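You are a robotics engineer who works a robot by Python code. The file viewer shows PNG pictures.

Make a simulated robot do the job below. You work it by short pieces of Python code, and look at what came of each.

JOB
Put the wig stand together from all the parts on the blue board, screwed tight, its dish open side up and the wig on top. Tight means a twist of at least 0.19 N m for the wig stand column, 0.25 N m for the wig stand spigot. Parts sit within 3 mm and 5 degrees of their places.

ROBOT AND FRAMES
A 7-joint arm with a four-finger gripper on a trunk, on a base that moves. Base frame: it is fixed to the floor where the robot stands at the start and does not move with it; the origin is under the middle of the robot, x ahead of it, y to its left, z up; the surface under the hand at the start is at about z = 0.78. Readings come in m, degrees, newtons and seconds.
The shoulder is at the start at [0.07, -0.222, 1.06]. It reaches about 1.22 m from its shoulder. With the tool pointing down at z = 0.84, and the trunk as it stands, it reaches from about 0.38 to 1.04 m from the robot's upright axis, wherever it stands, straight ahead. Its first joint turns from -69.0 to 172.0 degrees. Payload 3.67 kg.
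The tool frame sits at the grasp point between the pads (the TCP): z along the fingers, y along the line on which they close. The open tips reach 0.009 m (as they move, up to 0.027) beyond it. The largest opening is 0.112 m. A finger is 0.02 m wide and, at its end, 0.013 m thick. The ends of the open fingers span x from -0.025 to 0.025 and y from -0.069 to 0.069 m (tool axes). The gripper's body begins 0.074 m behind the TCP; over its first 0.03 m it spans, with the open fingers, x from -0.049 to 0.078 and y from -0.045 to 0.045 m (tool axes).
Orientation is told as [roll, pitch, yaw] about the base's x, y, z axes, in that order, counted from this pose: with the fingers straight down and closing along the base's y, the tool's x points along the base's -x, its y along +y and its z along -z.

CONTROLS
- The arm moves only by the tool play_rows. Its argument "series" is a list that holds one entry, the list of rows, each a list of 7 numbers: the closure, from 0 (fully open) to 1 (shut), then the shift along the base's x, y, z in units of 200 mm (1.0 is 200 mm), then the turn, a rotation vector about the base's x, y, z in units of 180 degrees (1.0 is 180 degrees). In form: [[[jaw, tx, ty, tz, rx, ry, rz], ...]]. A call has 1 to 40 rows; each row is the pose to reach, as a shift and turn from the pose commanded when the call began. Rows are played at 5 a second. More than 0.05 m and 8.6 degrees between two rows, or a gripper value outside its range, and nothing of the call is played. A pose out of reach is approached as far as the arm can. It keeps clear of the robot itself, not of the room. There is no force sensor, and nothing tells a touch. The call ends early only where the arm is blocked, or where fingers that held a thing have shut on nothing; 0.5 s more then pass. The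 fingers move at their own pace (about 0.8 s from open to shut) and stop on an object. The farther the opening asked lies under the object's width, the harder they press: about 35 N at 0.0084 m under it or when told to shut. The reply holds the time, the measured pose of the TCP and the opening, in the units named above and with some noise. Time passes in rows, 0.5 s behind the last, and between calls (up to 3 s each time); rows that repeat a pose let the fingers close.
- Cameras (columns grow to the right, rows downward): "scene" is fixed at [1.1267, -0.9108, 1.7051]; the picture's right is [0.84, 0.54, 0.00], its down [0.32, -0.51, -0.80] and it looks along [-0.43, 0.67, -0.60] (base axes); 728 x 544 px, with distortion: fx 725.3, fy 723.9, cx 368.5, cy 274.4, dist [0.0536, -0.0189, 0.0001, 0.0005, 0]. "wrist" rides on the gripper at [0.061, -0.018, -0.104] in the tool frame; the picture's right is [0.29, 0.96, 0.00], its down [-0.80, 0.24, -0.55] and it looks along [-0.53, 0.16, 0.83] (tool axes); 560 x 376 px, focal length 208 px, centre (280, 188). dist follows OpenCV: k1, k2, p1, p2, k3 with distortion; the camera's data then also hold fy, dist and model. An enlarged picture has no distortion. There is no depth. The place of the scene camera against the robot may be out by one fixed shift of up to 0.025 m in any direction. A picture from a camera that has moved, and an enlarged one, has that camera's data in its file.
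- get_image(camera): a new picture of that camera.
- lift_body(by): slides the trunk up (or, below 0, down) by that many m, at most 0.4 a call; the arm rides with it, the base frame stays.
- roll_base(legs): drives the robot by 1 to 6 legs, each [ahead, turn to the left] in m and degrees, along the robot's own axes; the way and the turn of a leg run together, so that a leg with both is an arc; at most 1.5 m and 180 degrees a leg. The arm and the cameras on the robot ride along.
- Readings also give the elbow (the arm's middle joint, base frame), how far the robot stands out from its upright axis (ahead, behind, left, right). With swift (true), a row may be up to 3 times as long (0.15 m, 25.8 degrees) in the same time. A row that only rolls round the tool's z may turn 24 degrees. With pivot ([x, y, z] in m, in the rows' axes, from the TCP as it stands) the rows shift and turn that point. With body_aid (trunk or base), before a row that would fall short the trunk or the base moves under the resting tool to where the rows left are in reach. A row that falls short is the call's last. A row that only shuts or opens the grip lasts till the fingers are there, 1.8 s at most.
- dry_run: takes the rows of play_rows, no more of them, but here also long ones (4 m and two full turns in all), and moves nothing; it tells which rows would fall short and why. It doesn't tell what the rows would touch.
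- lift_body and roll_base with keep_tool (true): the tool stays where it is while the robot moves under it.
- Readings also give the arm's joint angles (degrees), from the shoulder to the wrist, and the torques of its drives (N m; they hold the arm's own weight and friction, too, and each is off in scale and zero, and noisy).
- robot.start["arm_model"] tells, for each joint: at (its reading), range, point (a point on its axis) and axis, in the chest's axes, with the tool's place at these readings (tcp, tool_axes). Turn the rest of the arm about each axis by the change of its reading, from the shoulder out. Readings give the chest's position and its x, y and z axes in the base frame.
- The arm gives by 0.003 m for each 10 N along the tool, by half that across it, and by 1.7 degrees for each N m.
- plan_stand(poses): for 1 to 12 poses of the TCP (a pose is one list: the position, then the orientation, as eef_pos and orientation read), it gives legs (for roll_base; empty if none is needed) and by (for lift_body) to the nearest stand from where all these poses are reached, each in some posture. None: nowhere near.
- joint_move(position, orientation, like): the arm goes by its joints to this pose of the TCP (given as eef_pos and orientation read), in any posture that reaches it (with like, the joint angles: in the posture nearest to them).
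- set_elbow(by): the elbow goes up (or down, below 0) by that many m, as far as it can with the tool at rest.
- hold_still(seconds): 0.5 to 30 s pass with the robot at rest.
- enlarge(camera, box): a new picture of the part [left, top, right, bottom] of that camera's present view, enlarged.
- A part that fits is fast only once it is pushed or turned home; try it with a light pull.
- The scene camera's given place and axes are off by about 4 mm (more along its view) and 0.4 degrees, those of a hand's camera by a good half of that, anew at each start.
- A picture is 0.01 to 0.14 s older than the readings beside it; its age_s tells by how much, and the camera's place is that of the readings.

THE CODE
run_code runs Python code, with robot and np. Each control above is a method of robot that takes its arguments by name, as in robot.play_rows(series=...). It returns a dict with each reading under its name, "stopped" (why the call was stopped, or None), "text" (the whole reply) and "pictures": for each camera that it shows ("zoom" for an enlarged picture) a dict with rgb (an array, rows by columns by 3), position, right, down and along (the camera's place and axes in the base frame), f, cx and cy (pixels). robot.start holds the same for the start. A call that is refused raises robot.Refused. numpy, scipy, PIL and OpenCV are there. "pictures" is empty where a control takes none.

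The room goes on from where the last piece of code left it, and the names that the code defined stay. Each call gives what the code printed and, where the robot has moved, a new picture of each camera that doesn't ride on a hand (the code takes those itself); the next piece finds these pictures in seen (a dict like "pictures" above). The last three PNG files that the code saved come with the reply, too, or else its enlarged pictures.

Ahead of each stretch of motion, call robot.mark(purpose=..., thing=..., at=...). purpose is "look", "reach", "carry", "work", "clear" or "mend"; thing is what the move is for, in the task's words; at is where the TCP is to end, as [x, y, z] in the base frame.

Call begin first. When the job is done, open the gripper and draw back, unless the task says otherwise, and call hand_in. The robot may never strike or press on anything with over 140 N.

Request:
begin()

```text
The code runs in /workdir/runs/start0.
clock: 0.0
eef_pos: [0.4406, 0.3093, 1.1143]
orientation: [-0.1, 0.0, 0.0]
opening: 0.1118
joint angles: [120.4, -2.1, 95.6, 99.3, 120.6, 89.1, -77.3]
joint torques: [31.67, 8.72, 15.64, -3.52, 0.4, 0.28, 0.48]
elbow: [0.5168, -0.1678, 1.3244]
trunk travel left (down, up): [-0.508, 0.332]
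robot x, y, heading: [-0.001, -0.001, -0.0]
stands out: [0.605, 0.28, 0.387, 0.3]
chest position: [0.0007, -0.0007, 1.0601]
chest axes: [[1.0, 0.0, -0.0002], [0.0, 1.0, 0.0001], [0.0002, -0.0001, 1.0]]
at 0 s; pictures: scene
```

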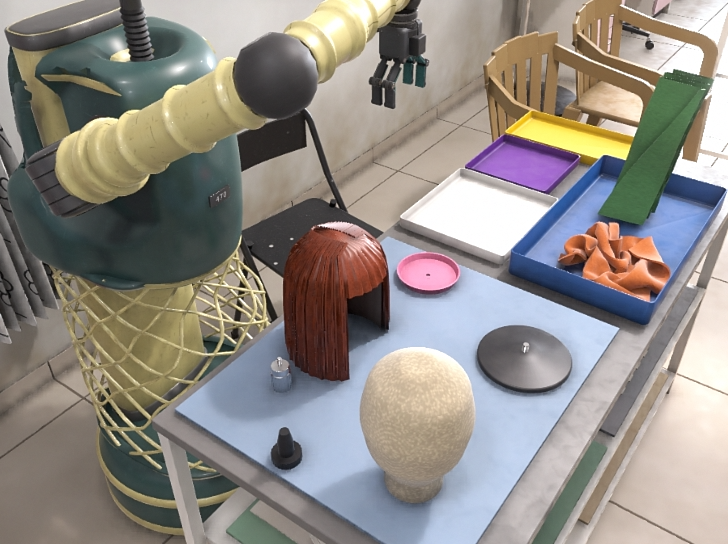

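```python
from PIL import Image
import json
print(robot.start.keys())
print(robot.start["arm_model"])
p=robot.start['pictures']['scene']
print({k:v for k,v in p.items() if k!='rgb'})
def save(p,n): Image.fromarray(p['rgb'].astype(np.uint8)).save(n)
Z={}
for n,b in dict(col=[240,335,330,405],spig=[240,415,330,485],base=[465,310,585,400]).items():
    r=robot.enlarge(camera='scene',box=b); Z[n]=r['pictures']['zoom']; save(Z[n],n+'.png')
    print({k:v for k,v in Z[n].items() if k!='rgb'},Z[n]['rgb'].shape)
```

```text
dict_keys(['stopped', 'text', 'clock', 'eef_pos', 'orientation', 'opening', 'joint angles', 'joint torques', 'elbow', 'trunk travel left (down, up)', 'robot x, y, heading', 'stands out', 'chest position', 'chest axes', 'pictures', 'arm_model'])
{'at': [120.43, -2.08, 95.63, 99.31, 120.65, 89.05, -77.28], 'range': [[-66.0, 170.0], [-23.0, 147.0], [-147.0, 147.0], [2.0, 144.0], [-164.0, 164.0], [-115.0, 115.0], [-172.0, 172.0]], 'point': [[0.0698, -0.1361, 0.0001], [0.0698, -0.2214, 0.0001], [0.2042, -0.2157, 0.0791], [0.5149, -0.1662, 0.2658], [0.5118, -0.0091, 0.282], [0.4403, 0.3093, 0.2766], [0.4404, 0.3093, 0.2216]], 'axis': [[0.0, -1.0, 0.0001], [0.5067, -0.0001, -0.8621], [0.8616, 0.0363, 0.5063], [-0.5012, -0.098, 0.8598], [-0.2191, 0.9756, -0.0165], [-0.9757, -0.2192, -0.0008], [0.0008, 0.0002, -1.0]], 'slides': [False, False, False, False, False, False, False], 'tcp': [0.4405, 0.3093, 0.0551], 'tool_axes': [[-1.0, 0.001, -0.0008], [0.001, 1.0, 0.0002], [0.0008, 0.0002, -1.0]]}
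{'position': array([ 1.1267, -0.9108,  1.7051]), 'right': array([0.8448, 0.5351, 0.    ]), 'down': array([ 0.322 , -0.5084, -0.7987]), 'along': array([-0.4274,  0.6747, -0.6018]), 'f': 725.3, 'cx': 368.5, 'cy': 274.4, 'fy': 723.9, 'dist': array([ 0.0536, -0.0189,  0.0001,  0.0005,  0.    ]), 'model': 'radial', 'age_s': 0.142}
{'position': array([ 1.1267, -0.9108,  1.7051]), 'right': array([0.8448, 0.5351, 0.    ]), 'down': array([ 0.322 , -0.5084, -0.7987]), 'along': array([-0.4274,  0.6747, -0.6018]), 'f': 5623.5, 'cx': 1010.3, 'cy': -469.6, 'age_s': 0.142} (543, 728, 3)
{'position': array([ 1.1267, -0.9108,  1.7051]), 'right': array([0.8448, 0.5351, 0.    ]), 'down': array([ 0.322 , -0.5084, -0.7987]), 'along': array([-0.4274,  0.6747, -0.6018]), 'f': 5649.6, 'cx': 1012.1, 'cy': -1093.3, 'age_s': 0.142} (543, 728, 3)
{'position': array([ 1.1267, -0.9108,  1.7051]), 'right': array([0.8448, 0.5351, 0.    ]), 'down': array([ 0.322 , -0.5084, -0.7987]), 'along': array([-0.4274,  0.6747, -0.6018]), 'f': 4372.7, 'cx': -575.4, 'cy': -213.8, 'age_s': 0.142} (543, 728, 3)
at 0 s; pictures: col.png, spig.png, base.png
```

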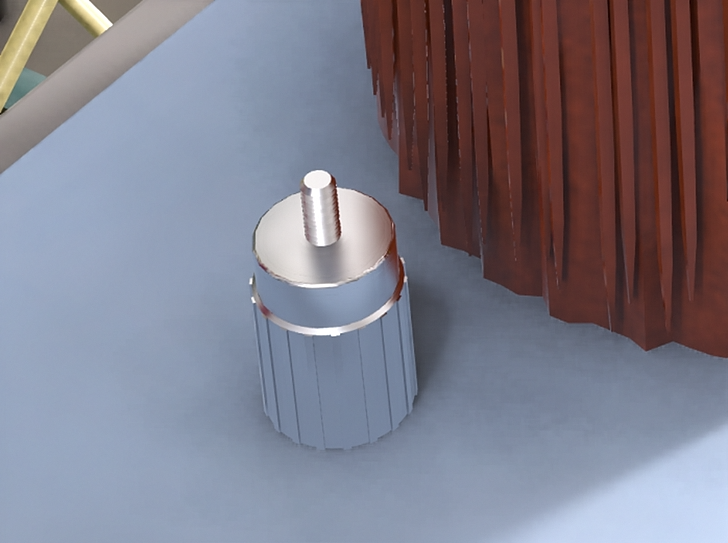

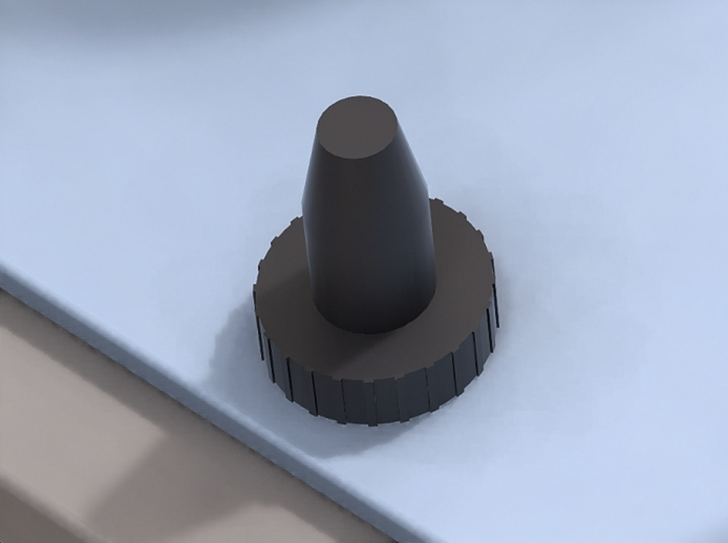

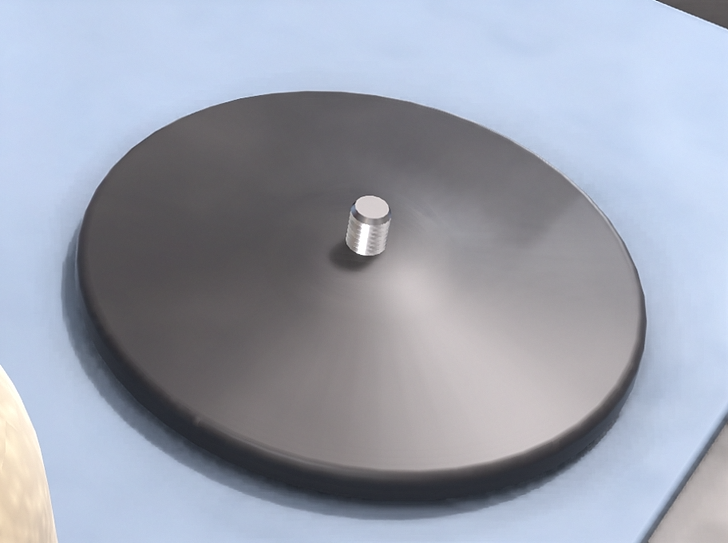

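```python
for n,b in dict(dish=[380,240,476,310],wig=[230,210,450,390],head=[300,335,540,515]).items():
    r=robot.enlarge(camera='scene',box=b); Z[n]=r['pictures']['zoom']; save(Z[n],n+'.png')
    print({k:v for k,v in Z[n].items() if k!='rgb'},Z[n]['rgb'].shape)
```

```text
{'position': array([ 1.1267, -0.9108,  1.7051]), 'right': array([0.8448, 0.5351, 0.    ]), 'down': array([ 0.322 , -0.5084, -0.7987]), 'along': array([-0.4274,  0.6747, -0.6018]), 'f': 5508.9, 'cx': -87.2, 'cy': 266.7, 'age_s': 0.142} (543, 728, 3)
{'position': array([ 1.1267, -0.9108,  1.7051]), 'right': array([0.8448, 0.5351, 0.    ]), 'down': array([ 0.322 , -0.5084, -0.7987]), 'along': array([-0.4274,  0.6747, -0.6018]), 'f': 2185.4, 'cx': 449.6, 'cy': 194.3, 'age_s': 0.142} (543, 728, 3)
{'position': array([ 1.1267, -0.9108,  1.7051]), 'right': array([0.8448, 0.5351, 0.    ]), 'down': array([ 0.322 , -0.5084, -0.7987]), 'along': array([-0.4274,  0.6747, -0.6018]), 'f': 2198.2, 'cx': 208.7, 'cy': -183.4, 'age_s': 0.142} (543, 728, 3)
at 0 s; pictures: dish.png, wig.png, head.png
```

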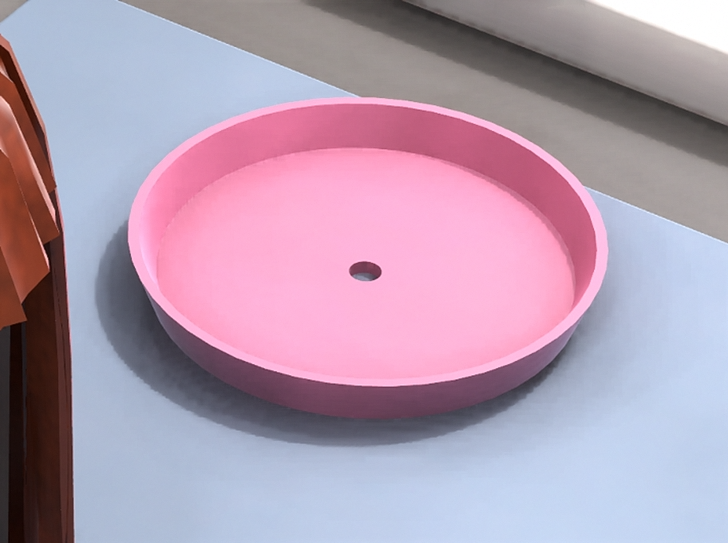

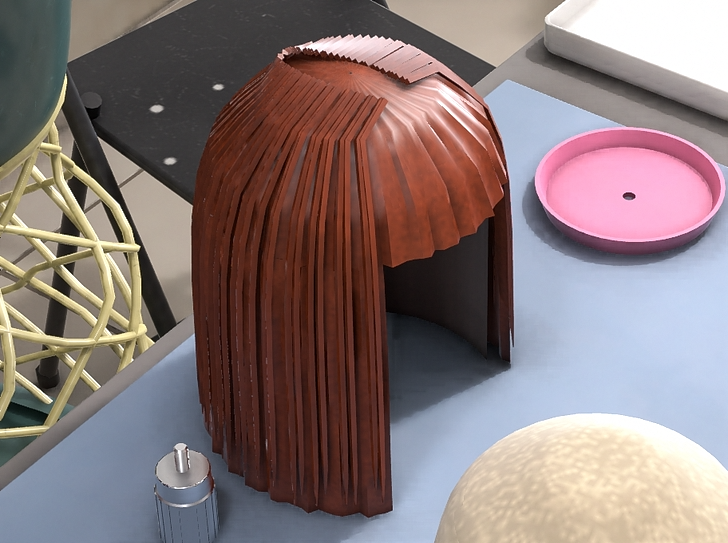

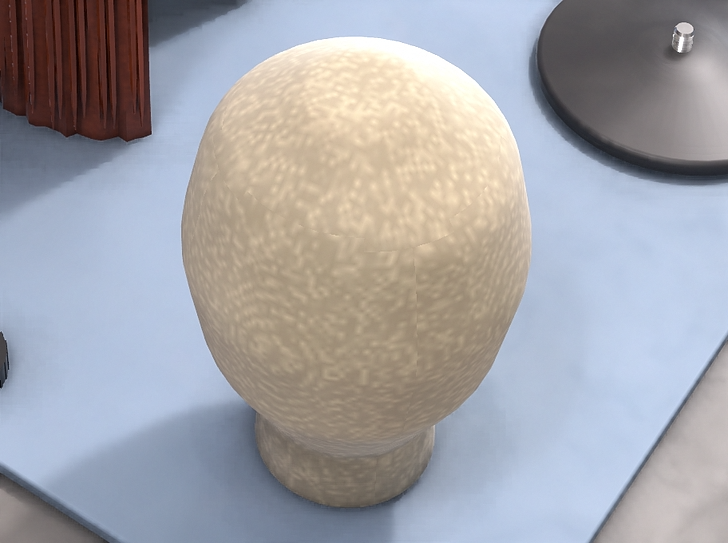

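```python
r=robot.get_image(camera='wrist'); W0=r['pictures']['wrist']
print({k:v for k,v in W0.items() if k!='rgb'})
Image.fromarray(W0['rgb']).resize((1120,752),Image.LANCZOS).save('w0.png')
S0=robot.get_image(camera='scene')['pictures']['scene']
Image.fromarray(S0['rgb']).resize((1456,1088),Image.LANCZOS).save('s0.png')
```

```text
{'position': array([0.3814, 0.2913, 1.2172]), 'right': array([-2.874e-01,  9.578e-01, -9.000e-04]), 'down': array([0.7971, 0.2398, 0.5543]), 'along': array([ 0.5311,  0.1585, -0.8324]), 'f': 207.5, 'cx': 280.0, 'cy': 188.0, 'age_s': 0.133}
at 0 s; pictures: w0.png, s0.png
```

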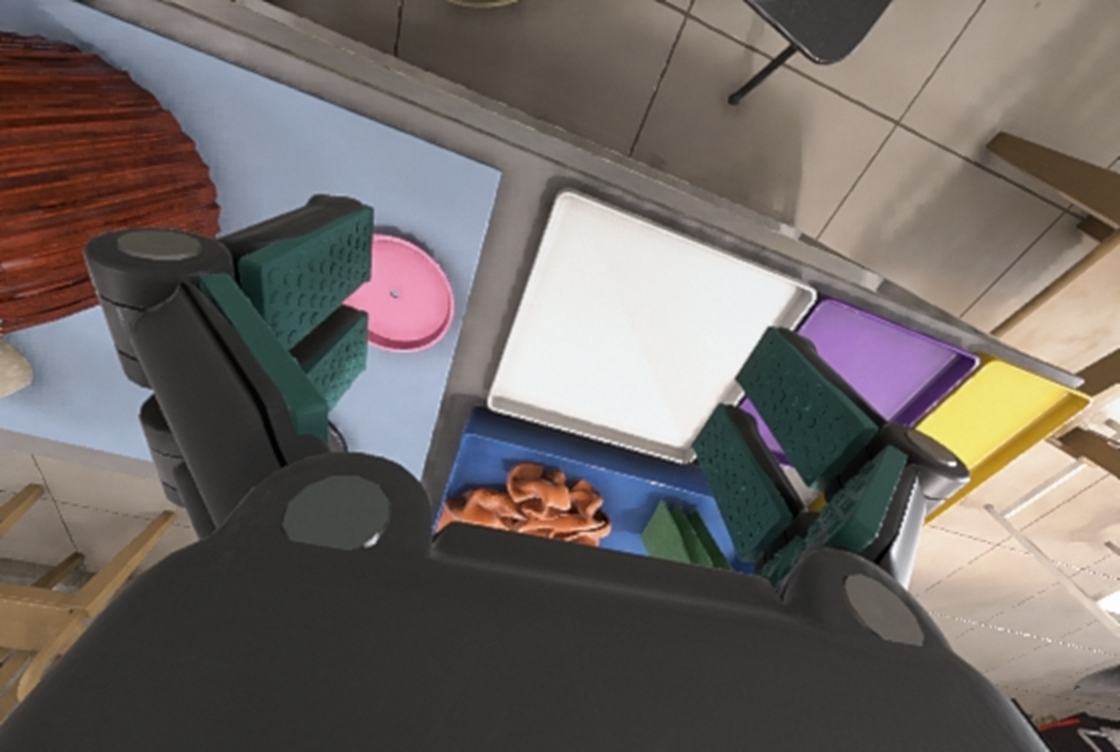

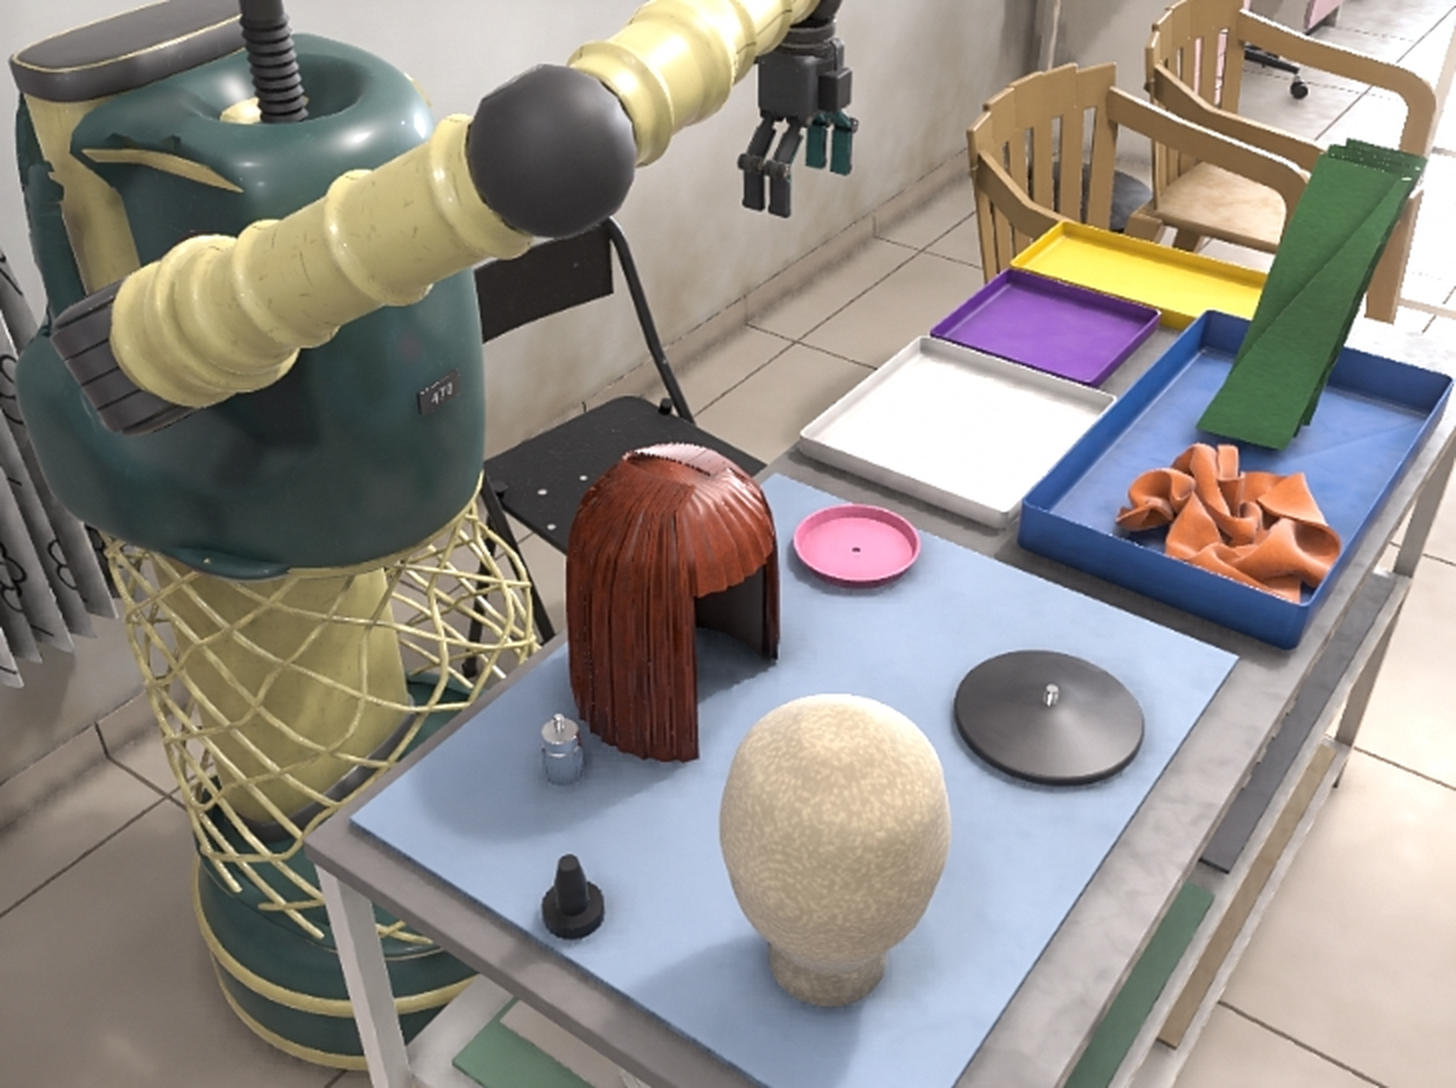

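```python
import cv2
from scipy.spatial.transform import Rotation as Rot
from scipy.optimize import least_squares
def ray(p,u,v):
    if 'dist' in p:
        K=np.array([[p['f'],0,p['cx']],[0,p['fy'],p['cy']],[0,0,1]])
        x,y=cv2.undistortPoints(np.array([[[u,v]]],float),K,np.array(p['dist']))[0,0]
    else: x,y=(u-p['cx'])/p['f'],(v-p['cy'])/p['f']
    d=x*np.array(p['right'])+y*np.array(p['down'])+np.array(p['along'])
    return np.array(p['position']),d/np.linalg.norm(d)
def onz(p,u,v,z):
    o,d=ray(p,u,v); return o+d*(z-o[2])/d[2]
def proj(p,X):
    X=np.atleast_2d(X)-p['position']
    c=np.stack([X@p['right'],X@p['down'],X@p['along']],1)
    x,y=c[:,0]/c[:,2],c[:,1]/c[:,2]
    if 'dist' in p:
        k1,k2,p1,p2,k3=p['dist']; r2=x*x+y*y; s=1+k1*r2+k2*r2**2+k3*r2**3
        x,y=x*s+2*p1*x*y+p2*(r2+2*x*x), y*s+p1*(r2+2*y*y)+2*p2*x*y
    return np.stack([p['f']*x+p['cx'],p.get('fy',p['f'])*y+p['cy']],1)
def tri(rays):
    A=np.zeros((3,3));b=np.zeros(3)
    for o,d in rays:
        M=np.eye(3)-np.outer(d,d);A+=M;b+=M@o
    X=np.linalg.solve(A,b)
    return X,[np.linalg.norm(np.cross(X-o,d)) for o,d in rays]
np.set_printoptions(precision=4,suppress=True,linewidth=150)
zb=0.784
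print('dish hole',onz(Z['dish'],365,271,zb+0.003), tri([ray(Z['dish'],365,271),ray(W0,394/2,294/2)]))
print('board corner',tri([ray(S0,777/2,474/2),ray(W0,501/2,171/2)]))
for n,(u,v) in dict(c1=(777,474),c2=(1238,657),c3=(351,819),base=(1049,722),head=(828,965),col=(563,768),spig=(574,914),wigL=(697,759),wigR=(778,657)).items():
    print(n,onz(S0,u/2,v/2,zb))
r=robot.enlarge(camera='scene',box=[330,0,480,115]); Z['grip0']=r['pictures']['zoom']; save(Z['grip0'],'g.png')
print(proj(Z['grip0'],robot.start['eef_pos']))
r=robot.enlarge(camera='wrist',box=[130,60,310,190]); Z['w0z']=r['pictures']['zoom']; save(Z['w0z'],'wz.png')
print({k:v for k,v in Z['w0z'].items() if k!='rgb'},Z['w0z']['rgb'].shape)
```

```text
dish hole [0.5814 0.1838 0.787 ] (array([0.593 , 0.1693, 0.8022]), [np.float64(0.004128183793617625), np.float64(0.004128183793617558)])
board corner (array([0.4465, 0.2528, 0.7955]), [np.float64(0.0033553806663440128), np.float64(0.003355380666343914)])
c1 [0.4353 0.2653 0.784 ]
c2 [0.9683 0.2324 0.784 ]
c3 [ 0.4006 -0.3722  0.784 ]
base [0.8519 0.0523 0.784 ]
head [ 0.8133 -0.2867  0.784 ]
col [ 0.5149 -0.2303  0.784 ]
spig [ 0.6204 -0.3518  0.784 ]
wigL [ 0.6082 -0.1583  0.784 ]
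wigR [ 0.5983 -0.0031  0.784 ]
[[362.889  433.4668]]
{'position': array([0.3814, 0.2913, 1.2172]), 'right': array([-0.2874,  0.9578, -0.0009]), 'down': array([0.7971, 0.2398, 0.5543]), 'along': array([ 0.5311,  0.1585, -0.8324]), 'f': 600.1, 'cx': 453.5, 'cy': 370.2, 'age_s': 0.133} (376, 560, 3)
at 0 s; pictures: g.png, wz.png
```

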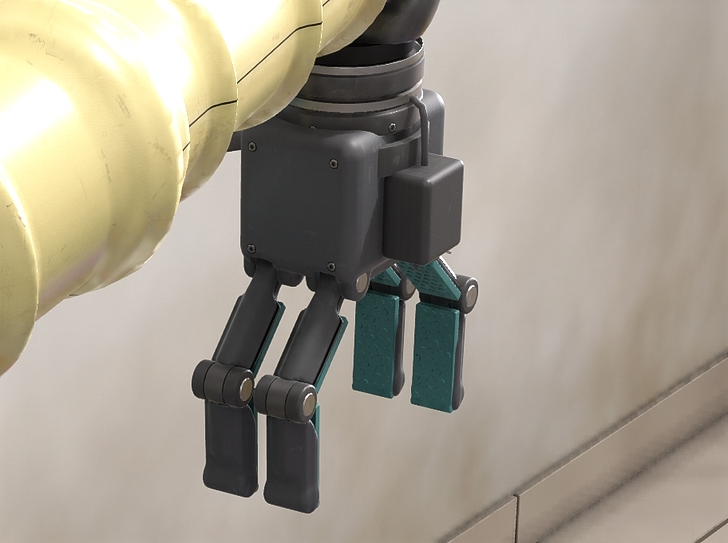

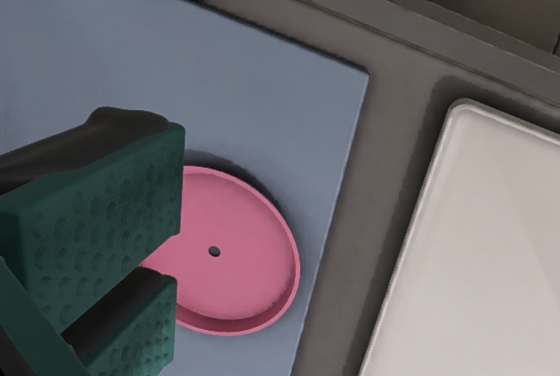

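```python
tcp=np.array(robot.start['eef_pos'])
pts=[(-.025,.056),(-.005,.056),(.005,.056),(.025,.056),(-.025,-.069),(-.005,-.069),(.005,-.069),(.025,-.069)]
X=np.array([tcp+[a,b,-.009] for a,b in pts])
print(proj(Z['grip0'],X))
print({k:v for k,v in Z['grip0'].items() if k!='rgb'})
r=robot.enlarge(camera='wrist',box=[230,70,430,240]); Z['w0t']=r['pictures']['zoom']; Image.fromarray(Z['w0t']['rgb']).resize((1120,752),Image.LANCZOS).save('a.png')
r=robot.enlarge(camera='scene',box=[370,120,600,280]); Z['tray']=r['pictures']['zoom']; Image.fromarray(Z['tray']['rgb']).resize((1456,1086),Image.LANCZOS).save('b.png')
r=robot.enlarge(camera='scene',box=[355,45,445,115]); Z['grip1']=r['pictures']['zoom']; save(Z['grip1'],'g.png')
print(proj(Z['grip1'],X))
```

```text
[[376.8571 397.6363]
 [416.4093 407.2226]
 [436.353  412.0563]
 [476.5804 421.8062]
 [227.2994 497.2161]
 [268.2873 507.9606]
 [288.9652 513.381 ]
 [330.6944 524.3198]]
{'position': array([ 1.1267, -0.9108,  1.7051]), 'right': array([0.8448, 0.5351, 0.    ]), 'down': array([ 0.322 , -0.5084, -0.7987]), 'along': array([-0.4274,  0.6747, -0.6018]), 'f': 3457.8, 'cx': 190.8, 'cy': 1301.1, 'age_s': 0.142}
[[423.7533 306.1094]
 [488.6019 321.8268]
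 [521.301  329.752 ]
 [587.2565 345.7376]
 [178.5433 469.3773]
 [245.7458 486.9936]
 [279.6486 495.8808]
 [348.0664 513.8156]]
at 0 s; pictures: a.png, b.png, g.png
```

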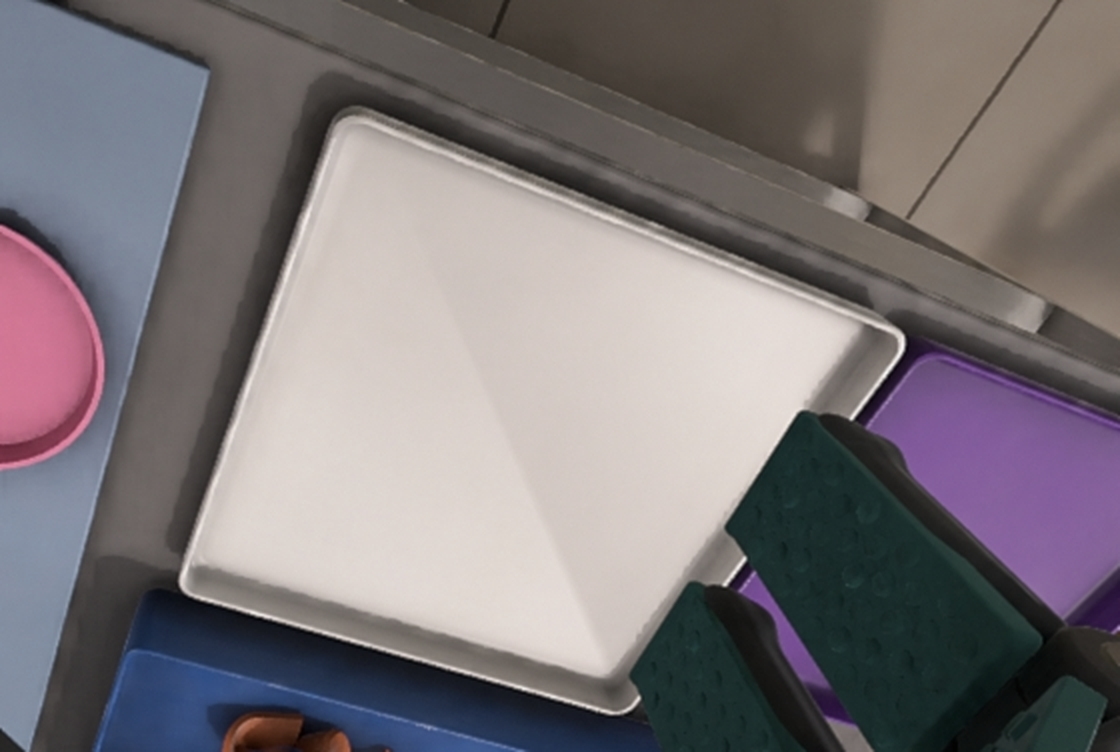

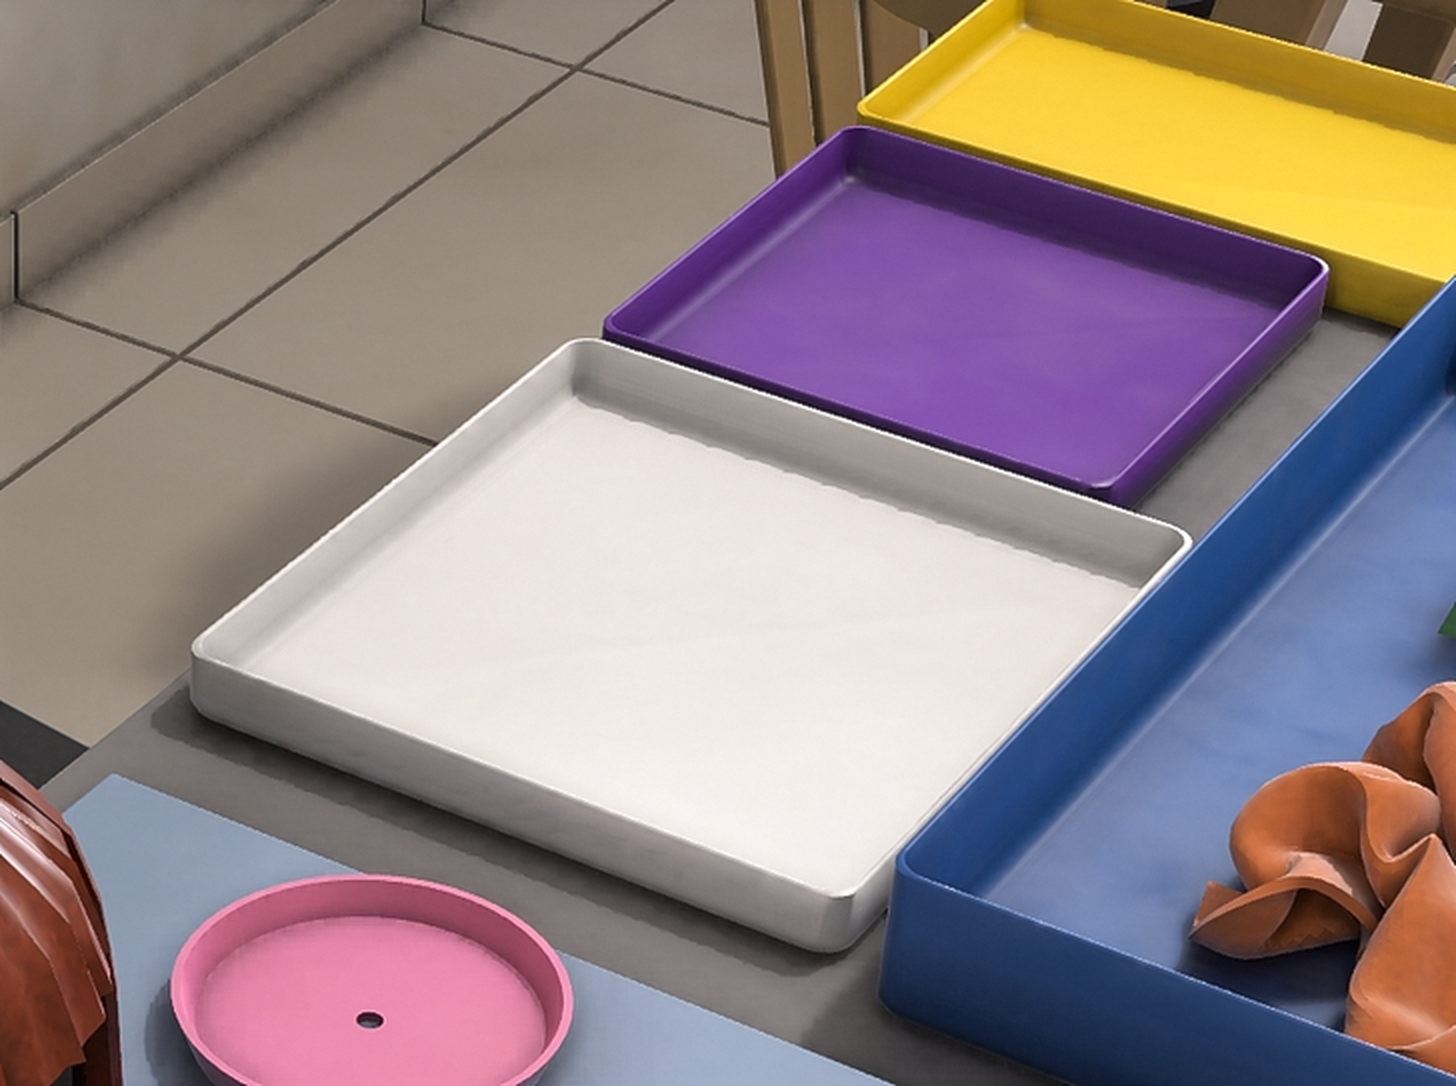

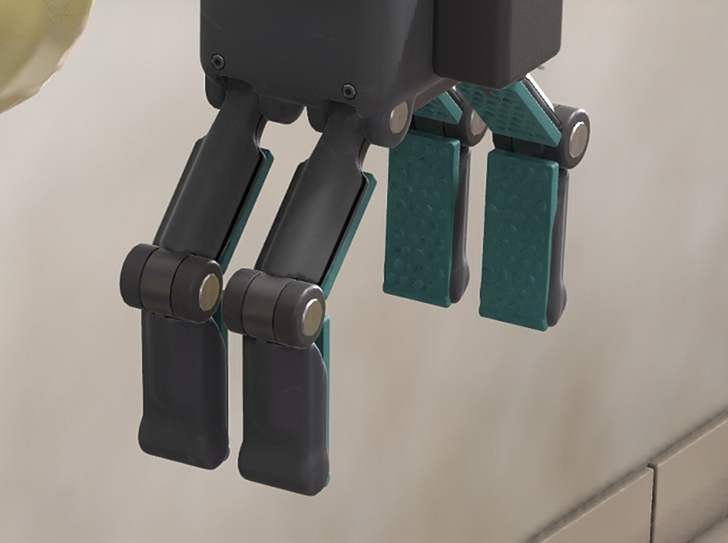

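```python
def zoom(cam,box,name,scale=None,fn=None):
    r=robot.enlarge(camera=cam,box=[int(round(b)) for b in box]); p=dict(r['pictures']['zoom']); p['cam']=cam
    for k in ('eef_pos','orientation','opening'):
        if k in r: p[k]=r[k]
    Z[name]=p
    s=scale or (2 if cam=='wrist' else 1)
    im=Image.fromarray(p['rgb']); im.resize((im.width*s,im.height*s),Image.LANCZOS).save((fn or name)+'.png')
    return p
p=zoom('wrist',[110,90,230,215],'wpl');print({k:v for k,v in p.items() if k!='rgb'})
p=zoom('wrist',[330,155,450,290],'wpr');print({k:v for k,v in p.items() if k!='rgb'})
r=robot.get_image(camera='wrist'); print(r.keys(), r['text'])
```

```text
{'position': array([0.3814, 0.2913, 1.2172]), 'right': array([-0.2874,  0.9578, -0.0009]), 'down': array([0.7971, 0.2398, 0.5543]), 'along': array([ 0.5311,  0.1585, -0.8324]), 'f': 624.1, 'cx': 610.9, 'cy': 294.8, 'age_s': 0.133, 'cam': 'wrist'}
{'position': array([0.3814, 0.2913, 1.2172]), 'right': array([-0.2874,  0.9578, -0.0009]), 'down': array([0.7971, 0.2398, 0.5543]), 'along': array([ 0.5311,  0.1585, -0.8324]), 'f': 577.8, 'cx': -26.4, 'cy': 91.9, 'age_s': 0.133, 'cam': 'wrist'}
dict_keys(['stopped', 'text', 'taken', 'pictures']) taken
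at 0 s; pictures: wpl.png, wpr.png
```

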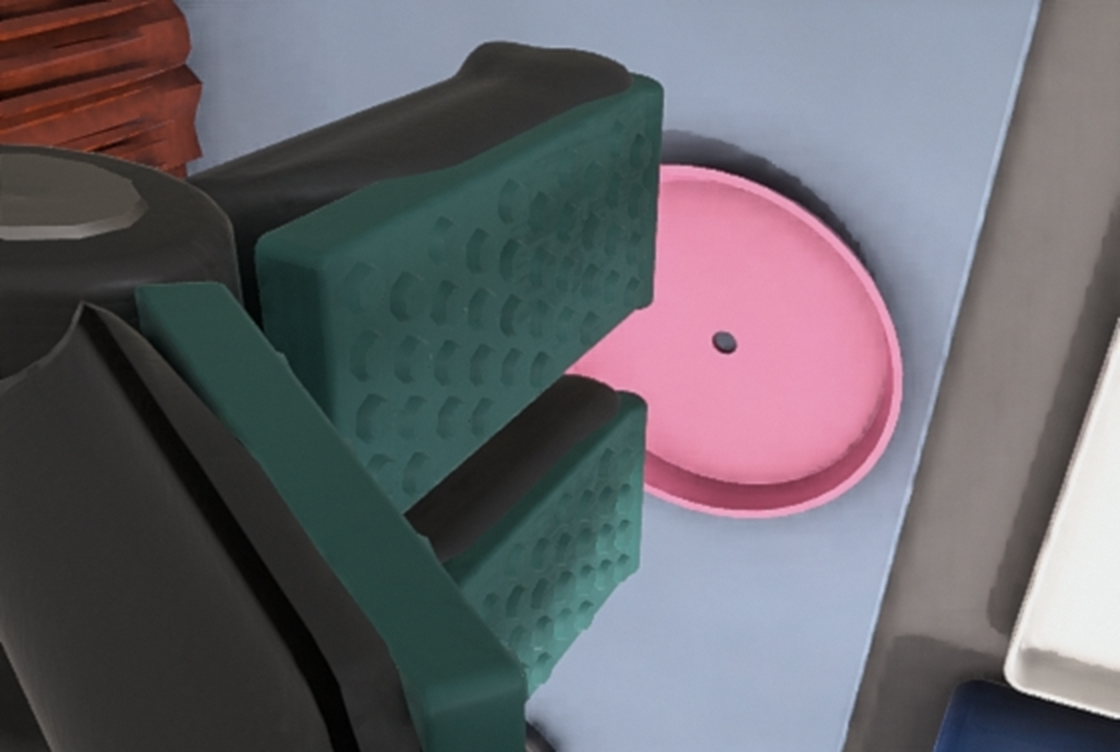

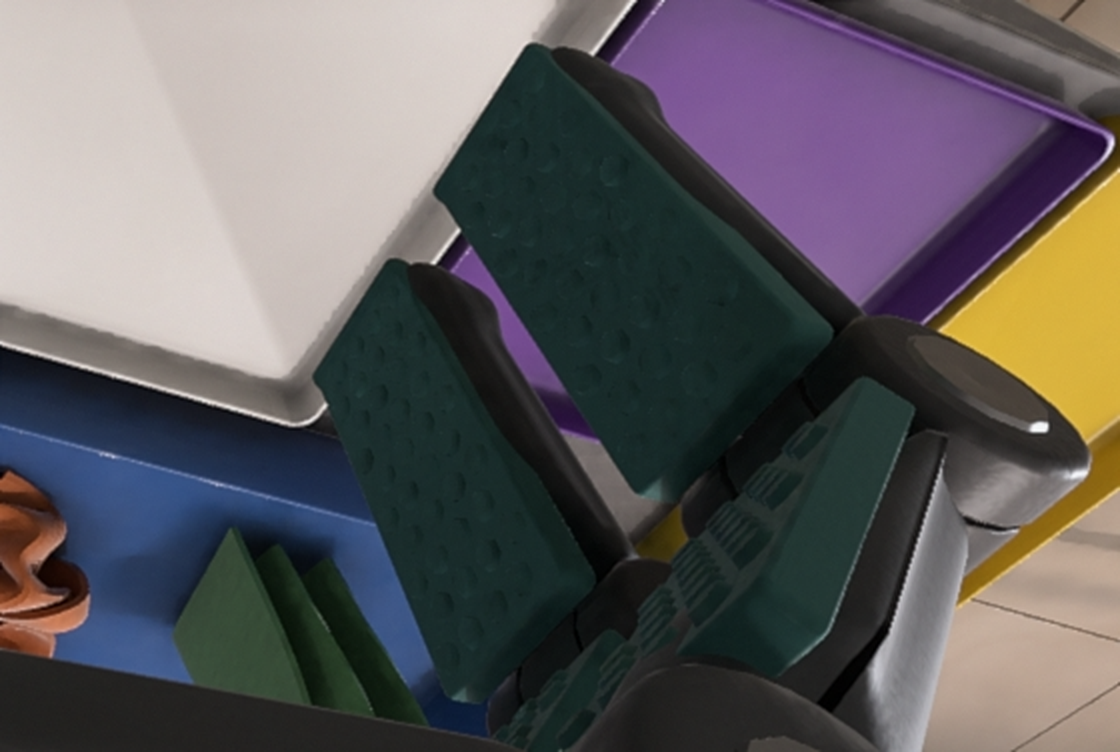

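```python
R0=np.diag([-1.,1,-1])
def Rtool(ori): return Rot.from_euler('xyz',ori,degrees=True).as_matrix()@R0
def ori_of(R): return Rot.from_matrix(R@R0.T).as_euler('xyz',degrees=True)
CAL={'scene':np.zeros(6),'wrist':np.zeros(6)}
def camname(p): return 'scene' if np.linalg.norm(np.array(p['position'])-[1.1267,-0.9108,1.7051])<1e-3 else 'wrist'
def cor(p,cal=None):
    c=(cal or CAL)[camname(p)]
    M=np.stack([p['right'],p['down'],p['along']],1)
    U,_,Vt=np.linalg.svd(M);M=U@Vt
    q=dict(p); q['position']=np.array(p['position'])+M@c[:3]
    M2=M@Rot.from_rotvec(c[3:]).as_matrix()
    q['right'],q['down'],q['along']=M2.T
    return q
Rs=Rtool(robot.start['orientation'])
def T(x,y,z): return tcp+Rs@np.array([x,y,z])
h=0.0559
FIX=[] # (pic,u,v,X,sigma_px)
for (u,v),x in zip([(664,84),(653,304),(647,400),(639,570)],[.025,.005,-.005,-.025]): FIX.append((Z['wpl'],u/2,v/2,T(x,-h,.009),2.5))
for (u,v),x in zip([(530,42),(432,192),(388,258),(312,379)],[.025,.005,-.005,-.025]): FIX.append((Z['wpr'],u/2,v/2,T(x,h,.009),2.5))
for (u,v),x in zip([(383,292),(447,307),(479,315),(544,331)],[.025,.005,-.005,-.025]): FIX.append((Z['grip1'],u,v,T(x,h,.009),4))
for p,u,v,X,s in FIX: print(proj(p,X)[0]-[u,v])
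OBS={'dishhole':[(Z['dish'],365,271,2),(Z['wpl'],724/2,342/2,1)],
 'c1':[(Z['tray'],113/2,774/2,1.5),(Z['w0t'],210/2,69/2,1)],
 't1':[(Z['tray'],197/2,645/2,4),(Z['w0t'],344/2,113/2,2)],
 't2':[(Z['tray'],582/2,341/2,4),(Z['w0t'],902/2,338/2,2)],
 't3':[(Z['tray'],842/2,895/2,4),(Z['w0t'],183/2,590/2,2)],
 't4':[(Z['tray'],1188/2,537/2,4),(Z['w0t'],628/2,711/2,2)],
 'b1':[(Z['tray'],900/2,865/2,4),(Z['w0t'],130/2,653/2,2)],
}
EXTRA=[lambda P:(P['c1'][2]-0.784)/0.004]
PTS={}
def BA(verbose=True):
    names=list(OBS)
    x0=np.concatenate([CAL['scene'],CAL['wrist']]+[tri([ray(cor(p),u,v) for p,u,v,s in OBS[n]])[0] for n in names])
    def res(x):
        cal={'scene':x[:6],'wrist':x[6:12]}
        r=[x[:3]/0.013,x[3:6]/np.radians(0.35),x[6:9]/0.0025,x[9:12]/np.radians(0.25)]
        for p,u,v,X,s in FIX: r.append((proj(cor(p,cal),X)[0]-[u,v])/s)
        P={n:x[12+3*i:15+3*i] for i,n in enumerate(names)}
        for n in names:
            for p,u,v,s in OBS[n]: r.append((proj(cor(p,cal),P[n])[0]-[u,v])/s)
        for e in EXTRA: r.append(np.atleast_1d(e(P)))
        return np.concatenate(r)
    s=least_squares(res,x0,x_scale=0.001)
    CAL['scene'],CAL['wrist']=s.x[:6],s.x[6:12]
    sd=np.sqrt(np.diag(np.linalg.inv(s.jac.T@s.jac)))
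    for i,n in enumerate(names): PTS[n]=s.x[12+3*i:15+3*i]
    if verbose:
        print('cost',s.cost,len(s.fun)-len(x0))
        for k,o in (('scene',0),('wrist',6)): print(k,s.x[o:o+3]*1e3,np.degrees(s.x[o+3:o+6]),'sd',sd[o:o+3]*1e3,np.degrees(sd[o+3:o+6]))
        for i,n in enumerate(names): print(n,PTS[n],'sd',sd[12+3*i:15+3*i]*1e3,[np.round(proj(cor(p),PTS[n])[0]-[u,v],1).tolist() for p,u,v,_ in OBS[n]])
BA()
```

```text
[ 5.7909 -7.019 ]
[ 5.3658 -7.3059]
[ 5.7929 -7.6637]
[ 5.2692 -8.9004]
[-4.9055 -9.3717]
[-3.499  -9.1122]
[-2.5686 -8.7947]
[-2.2216 -9.754 ]
[40.527  14.5988]
[41.3751 15.3191]
[42.074  15.2458]
[43.029  15.2344]
cost 3.554933575492825 32
scene [  8.9638   3.7141 -13.2902] [-0.1222 -0.0123  0.237 ] sd [6.7494 7.7534 9.9128] [0.2692 0.2478 0.2086]
wrist [-0.1024 -2.13    2.0935] [-0.0664  0.08   -0.038 ] sd [0.6067 0.4973 0.3876] [0.2068 0.2241 0.1446]
dishhole [0.5993 0.1706 0.7933] sd [1.7295 1.5918 2.5075] [[0.0, -0.0], [-0.0, -0.0]]
c1 [0.4499 0.2554 0.788 ] sd [1.3445 1.3434 2.4776] [[-0.2, 0.5], [0.2, 0.1]]
t1 [0.4471 0.3135 0.8096] sd [1.771  1.9252 4.0905] [[-3.8, 0.6], [0.3, 0.9]]
t2 [0.4651 0.5927 0.8082] sd [2.025  4.7533 5.2901] [[-1.3, 0.9], [0.2, 0.4]]
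t3 [0.7093 0.2987 0.8078] sd [2.9379 2.5026 3.5996] [[0.7, -0.4], [-0.1, -0.3]]
t4 [0.7244 0.5816 0.8065] sd [3.1975 4.1123 4.2839] [[0.1, -0.1], [-0.0, -0.0]]
b1 [0.734  0.2794 0.8405] sd [2.9999 2.3955 3.3212] [[-0.0, 0.0], [0.0, 0.0]]
at 0 s; pictures: none, as the robot has not moved
```

```python
from PIL import ImageDraw
def circ(c,r,z,n=180):
    t=np.linspace(0,2*np.pi,n); return np.stack([c[0]+r*np.cos(t),c[1]+r*np.sin(t),np.full(n,z)],1)
def cres(p,uvs,c,r,z):
    q=cor(p); return [np.linalg.norm(onz(q,u,v,z)[:2]-c)-r for u,v in uvs]
def pres(p,uv,c,z):
    return list(onz(cor(p),*uv,z)[:2]-c)
def overlay(p,curves,fn,s=2,pts=()):
    im=Image.fromarray(p['rgb']); im=im.resize((im.width*s,im.height*s),Image.LANCZOS); d=ImageDraw.Draw(im); q=cor(p)
    for C in curves:
        uv=proj(q,C)*s; d.line([tuple(a) for a in uv],fill=(0,255,0),width=1)
    for X in pts:
        u,v=proj(q,X)[0]*s; d.line([(u-6,v),(u+6,v)],fill=(255,255,0)); d.line([(u,v-6),(u,v+6)],fill=(255,255,0))
    im.save(fn)
def fitall(zb):
    out={}
    def f(x):
        c=x[:2];R,r,hk,ht,hs=x[2:]
        p=Z['col']
        return np.array(cres(p,[(337,449),(300,445),(275,429),(375,440),(402,421)],c,R,zb)+cres(p,[(251,285),(408,275),(333,334),(290,327),(378,319)],c,R,zb+hk)+cres(p,[(253,240),(396,232),(326,287),(280,201),(365,195),(282,279),(372,270)],c,r,zb+ht)+pres(p,(317,179),c,zb+hs))
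    s=least_squares(f,[.53,-.24,.017,.015,.04,.05,.07]);out['col']=s.x;print('col',s.x,np.abs(s.fun).max())
    def f(x):
        c=x[:2];R,r,hk,rt,ht=x[2:]
        p=Z['spig']
        return np.array(cres(p,[(360,423),(300,406),(268,371),(420,416),(470,382)],c,R,zb)+cres(p,[(255,297),(494,275),(360,380),(300,361),(420,370),(470,335),(283,228),(455,208)],c,R,zb+hk)+cres(p,[(375,333),(313,295),(437,283),(335,323),(415,319)],c,r,zb+hk)+cres(p,[(317,128),(397,126),(357,96),(357,158)],c,rt,zb+ht))
    s=least_squares(f,[.63,-.36,.025,.013,.015,.008,.06]);out['spig']=s.x;print('spig',s.x,np.abs(s.fun).max())
    def f(x):
        c=x[:2];R,hk,h0,hs,rs=x[2:]
        p=Z['base']
        return np.array(cres(p,[(400,504),(250,477),(150,405),(530,475),(600,426)],c,R,zb)+cres(p,[(320,91),(200,111),(450,112),(560,172),(620,235),(120,164)],c,R,zb+hk)+cres(p,[(366,255),(346,240),(387,244)],c,rs,zb+h0)+pres(p,(372,207),c,zb+hs))
    s=least_squares(f,[.86,.04,.085,.008,.02,.035,.006]);out['base']=s.x;print('base',s.x,np.abs(s.fun).max())
    def f(x):
        c=x[:2];R,hk,Rb,Ri,hf,rh,Rin=x[2:]
        p=Z['dish']
        return np.array(cres(p,[(128,235),(608,250),(365,97),(370,386),(200,131),(530,141),(200,337),(540,343)],c,R,zb+hk)+cres(p,[(365,417),(280,403),(470,403)],c,Rb,zb)+cres(p,[(365,148),(250,166),(480,175),(157,270),(575,285)],c,Ri,zb+hf)+cres(p,[(349,271),(382,271),(365,261),(365,281)],c,rh,zb+hf)+cres(p,[(140,235),(596,250),(365,104),(370,378)],c,Rin,zb+hk))
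    s=least_squares(f,[.6,.17,.065,.018,.058,.056,.003,.004,.062]);out['dish']=s.x;print('dish',s.x,np.abs(s.fun).max())
    def f(x):
        return np.array(cres(Z['head'],[(256,445),(270,477),(300,497),(345,507),(390,499),(420,478),(433,452)],x[:2],x[2],zb))
    s=least_squares(f,[.82,-.3,.04]);out['head']=s.x;print('head',s.x,np.abs(s.fun).max())
    q=cor(Z['wig'])
    for uv in [(392,512),(360,516),(325,512),(272,499),(228,470),(212,448),(201,405),(510,366),(487,358),(460,338),(425,320),(388,312)]: print(uv,onz(q,*uv,zb))
    return out
G=fitall(0.787)
```

```text
col [ 0.532  -0.2405  0.0174  0.0156  0.0363  0.049   0.0665] 0.0006205958414501021
spig [ 0.6342 -0.3596  0.0241  0.0126  0.0139  0.0079  0.0611] 0.0005671464194585453
base [0.8655 0.0418 0.0807 0.0161 0.0269 0.0407 0.006 ] 0.0016835427000919528
dish [0.5996 0.1701 0.0656 0.0188 0.056  0.0573 0.0068 0.0046 0.0625] 0.0011499011490556932
head [ 0.8219 -0.2875  0.0463] 0.0010549804282505154
(392, 512) [ 0.6243 -0.1661  0.787 ]
(360, 516) [ 0.6102 -0.1787  0.787 ]
(325, 512) [ 0.5909 -0.187   0.787 ]
(272, 499) [ 0.5582 -0.1948  0.787 ]
(228, 470) [ 0.5215 -0.189   0.787 ]
(212, 448) [ 0.5019 -0.1789  0.787 ]
(201, 405) [ 0.4728 -0.1519  0.787 ]
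(510, 366) [ 0.6168 -0.019   0.787 ]
(487, 358) [ 0.6005 -0.0202  0.787 ]
(460, 338) [ 0.5756 -0.0128  0.787 ]
(425, 320) [ 0.5468 -0.0097  0.787 ]
(388, 312) [ 0.522  -0.0158  0.787 ]
at 0 s; pictures: none, as the robot has not moved
```

```python
zoom('scene',[345,340,490,440],'head_top',2)
zoom('scene',[355,425,475,515],'head_bot',2)
zoom('scene',[270,212,400,310],'wig_top',2)
```

```text
at 0 s; pictures: head_top.png, head_bot.png, wig_top.png
```

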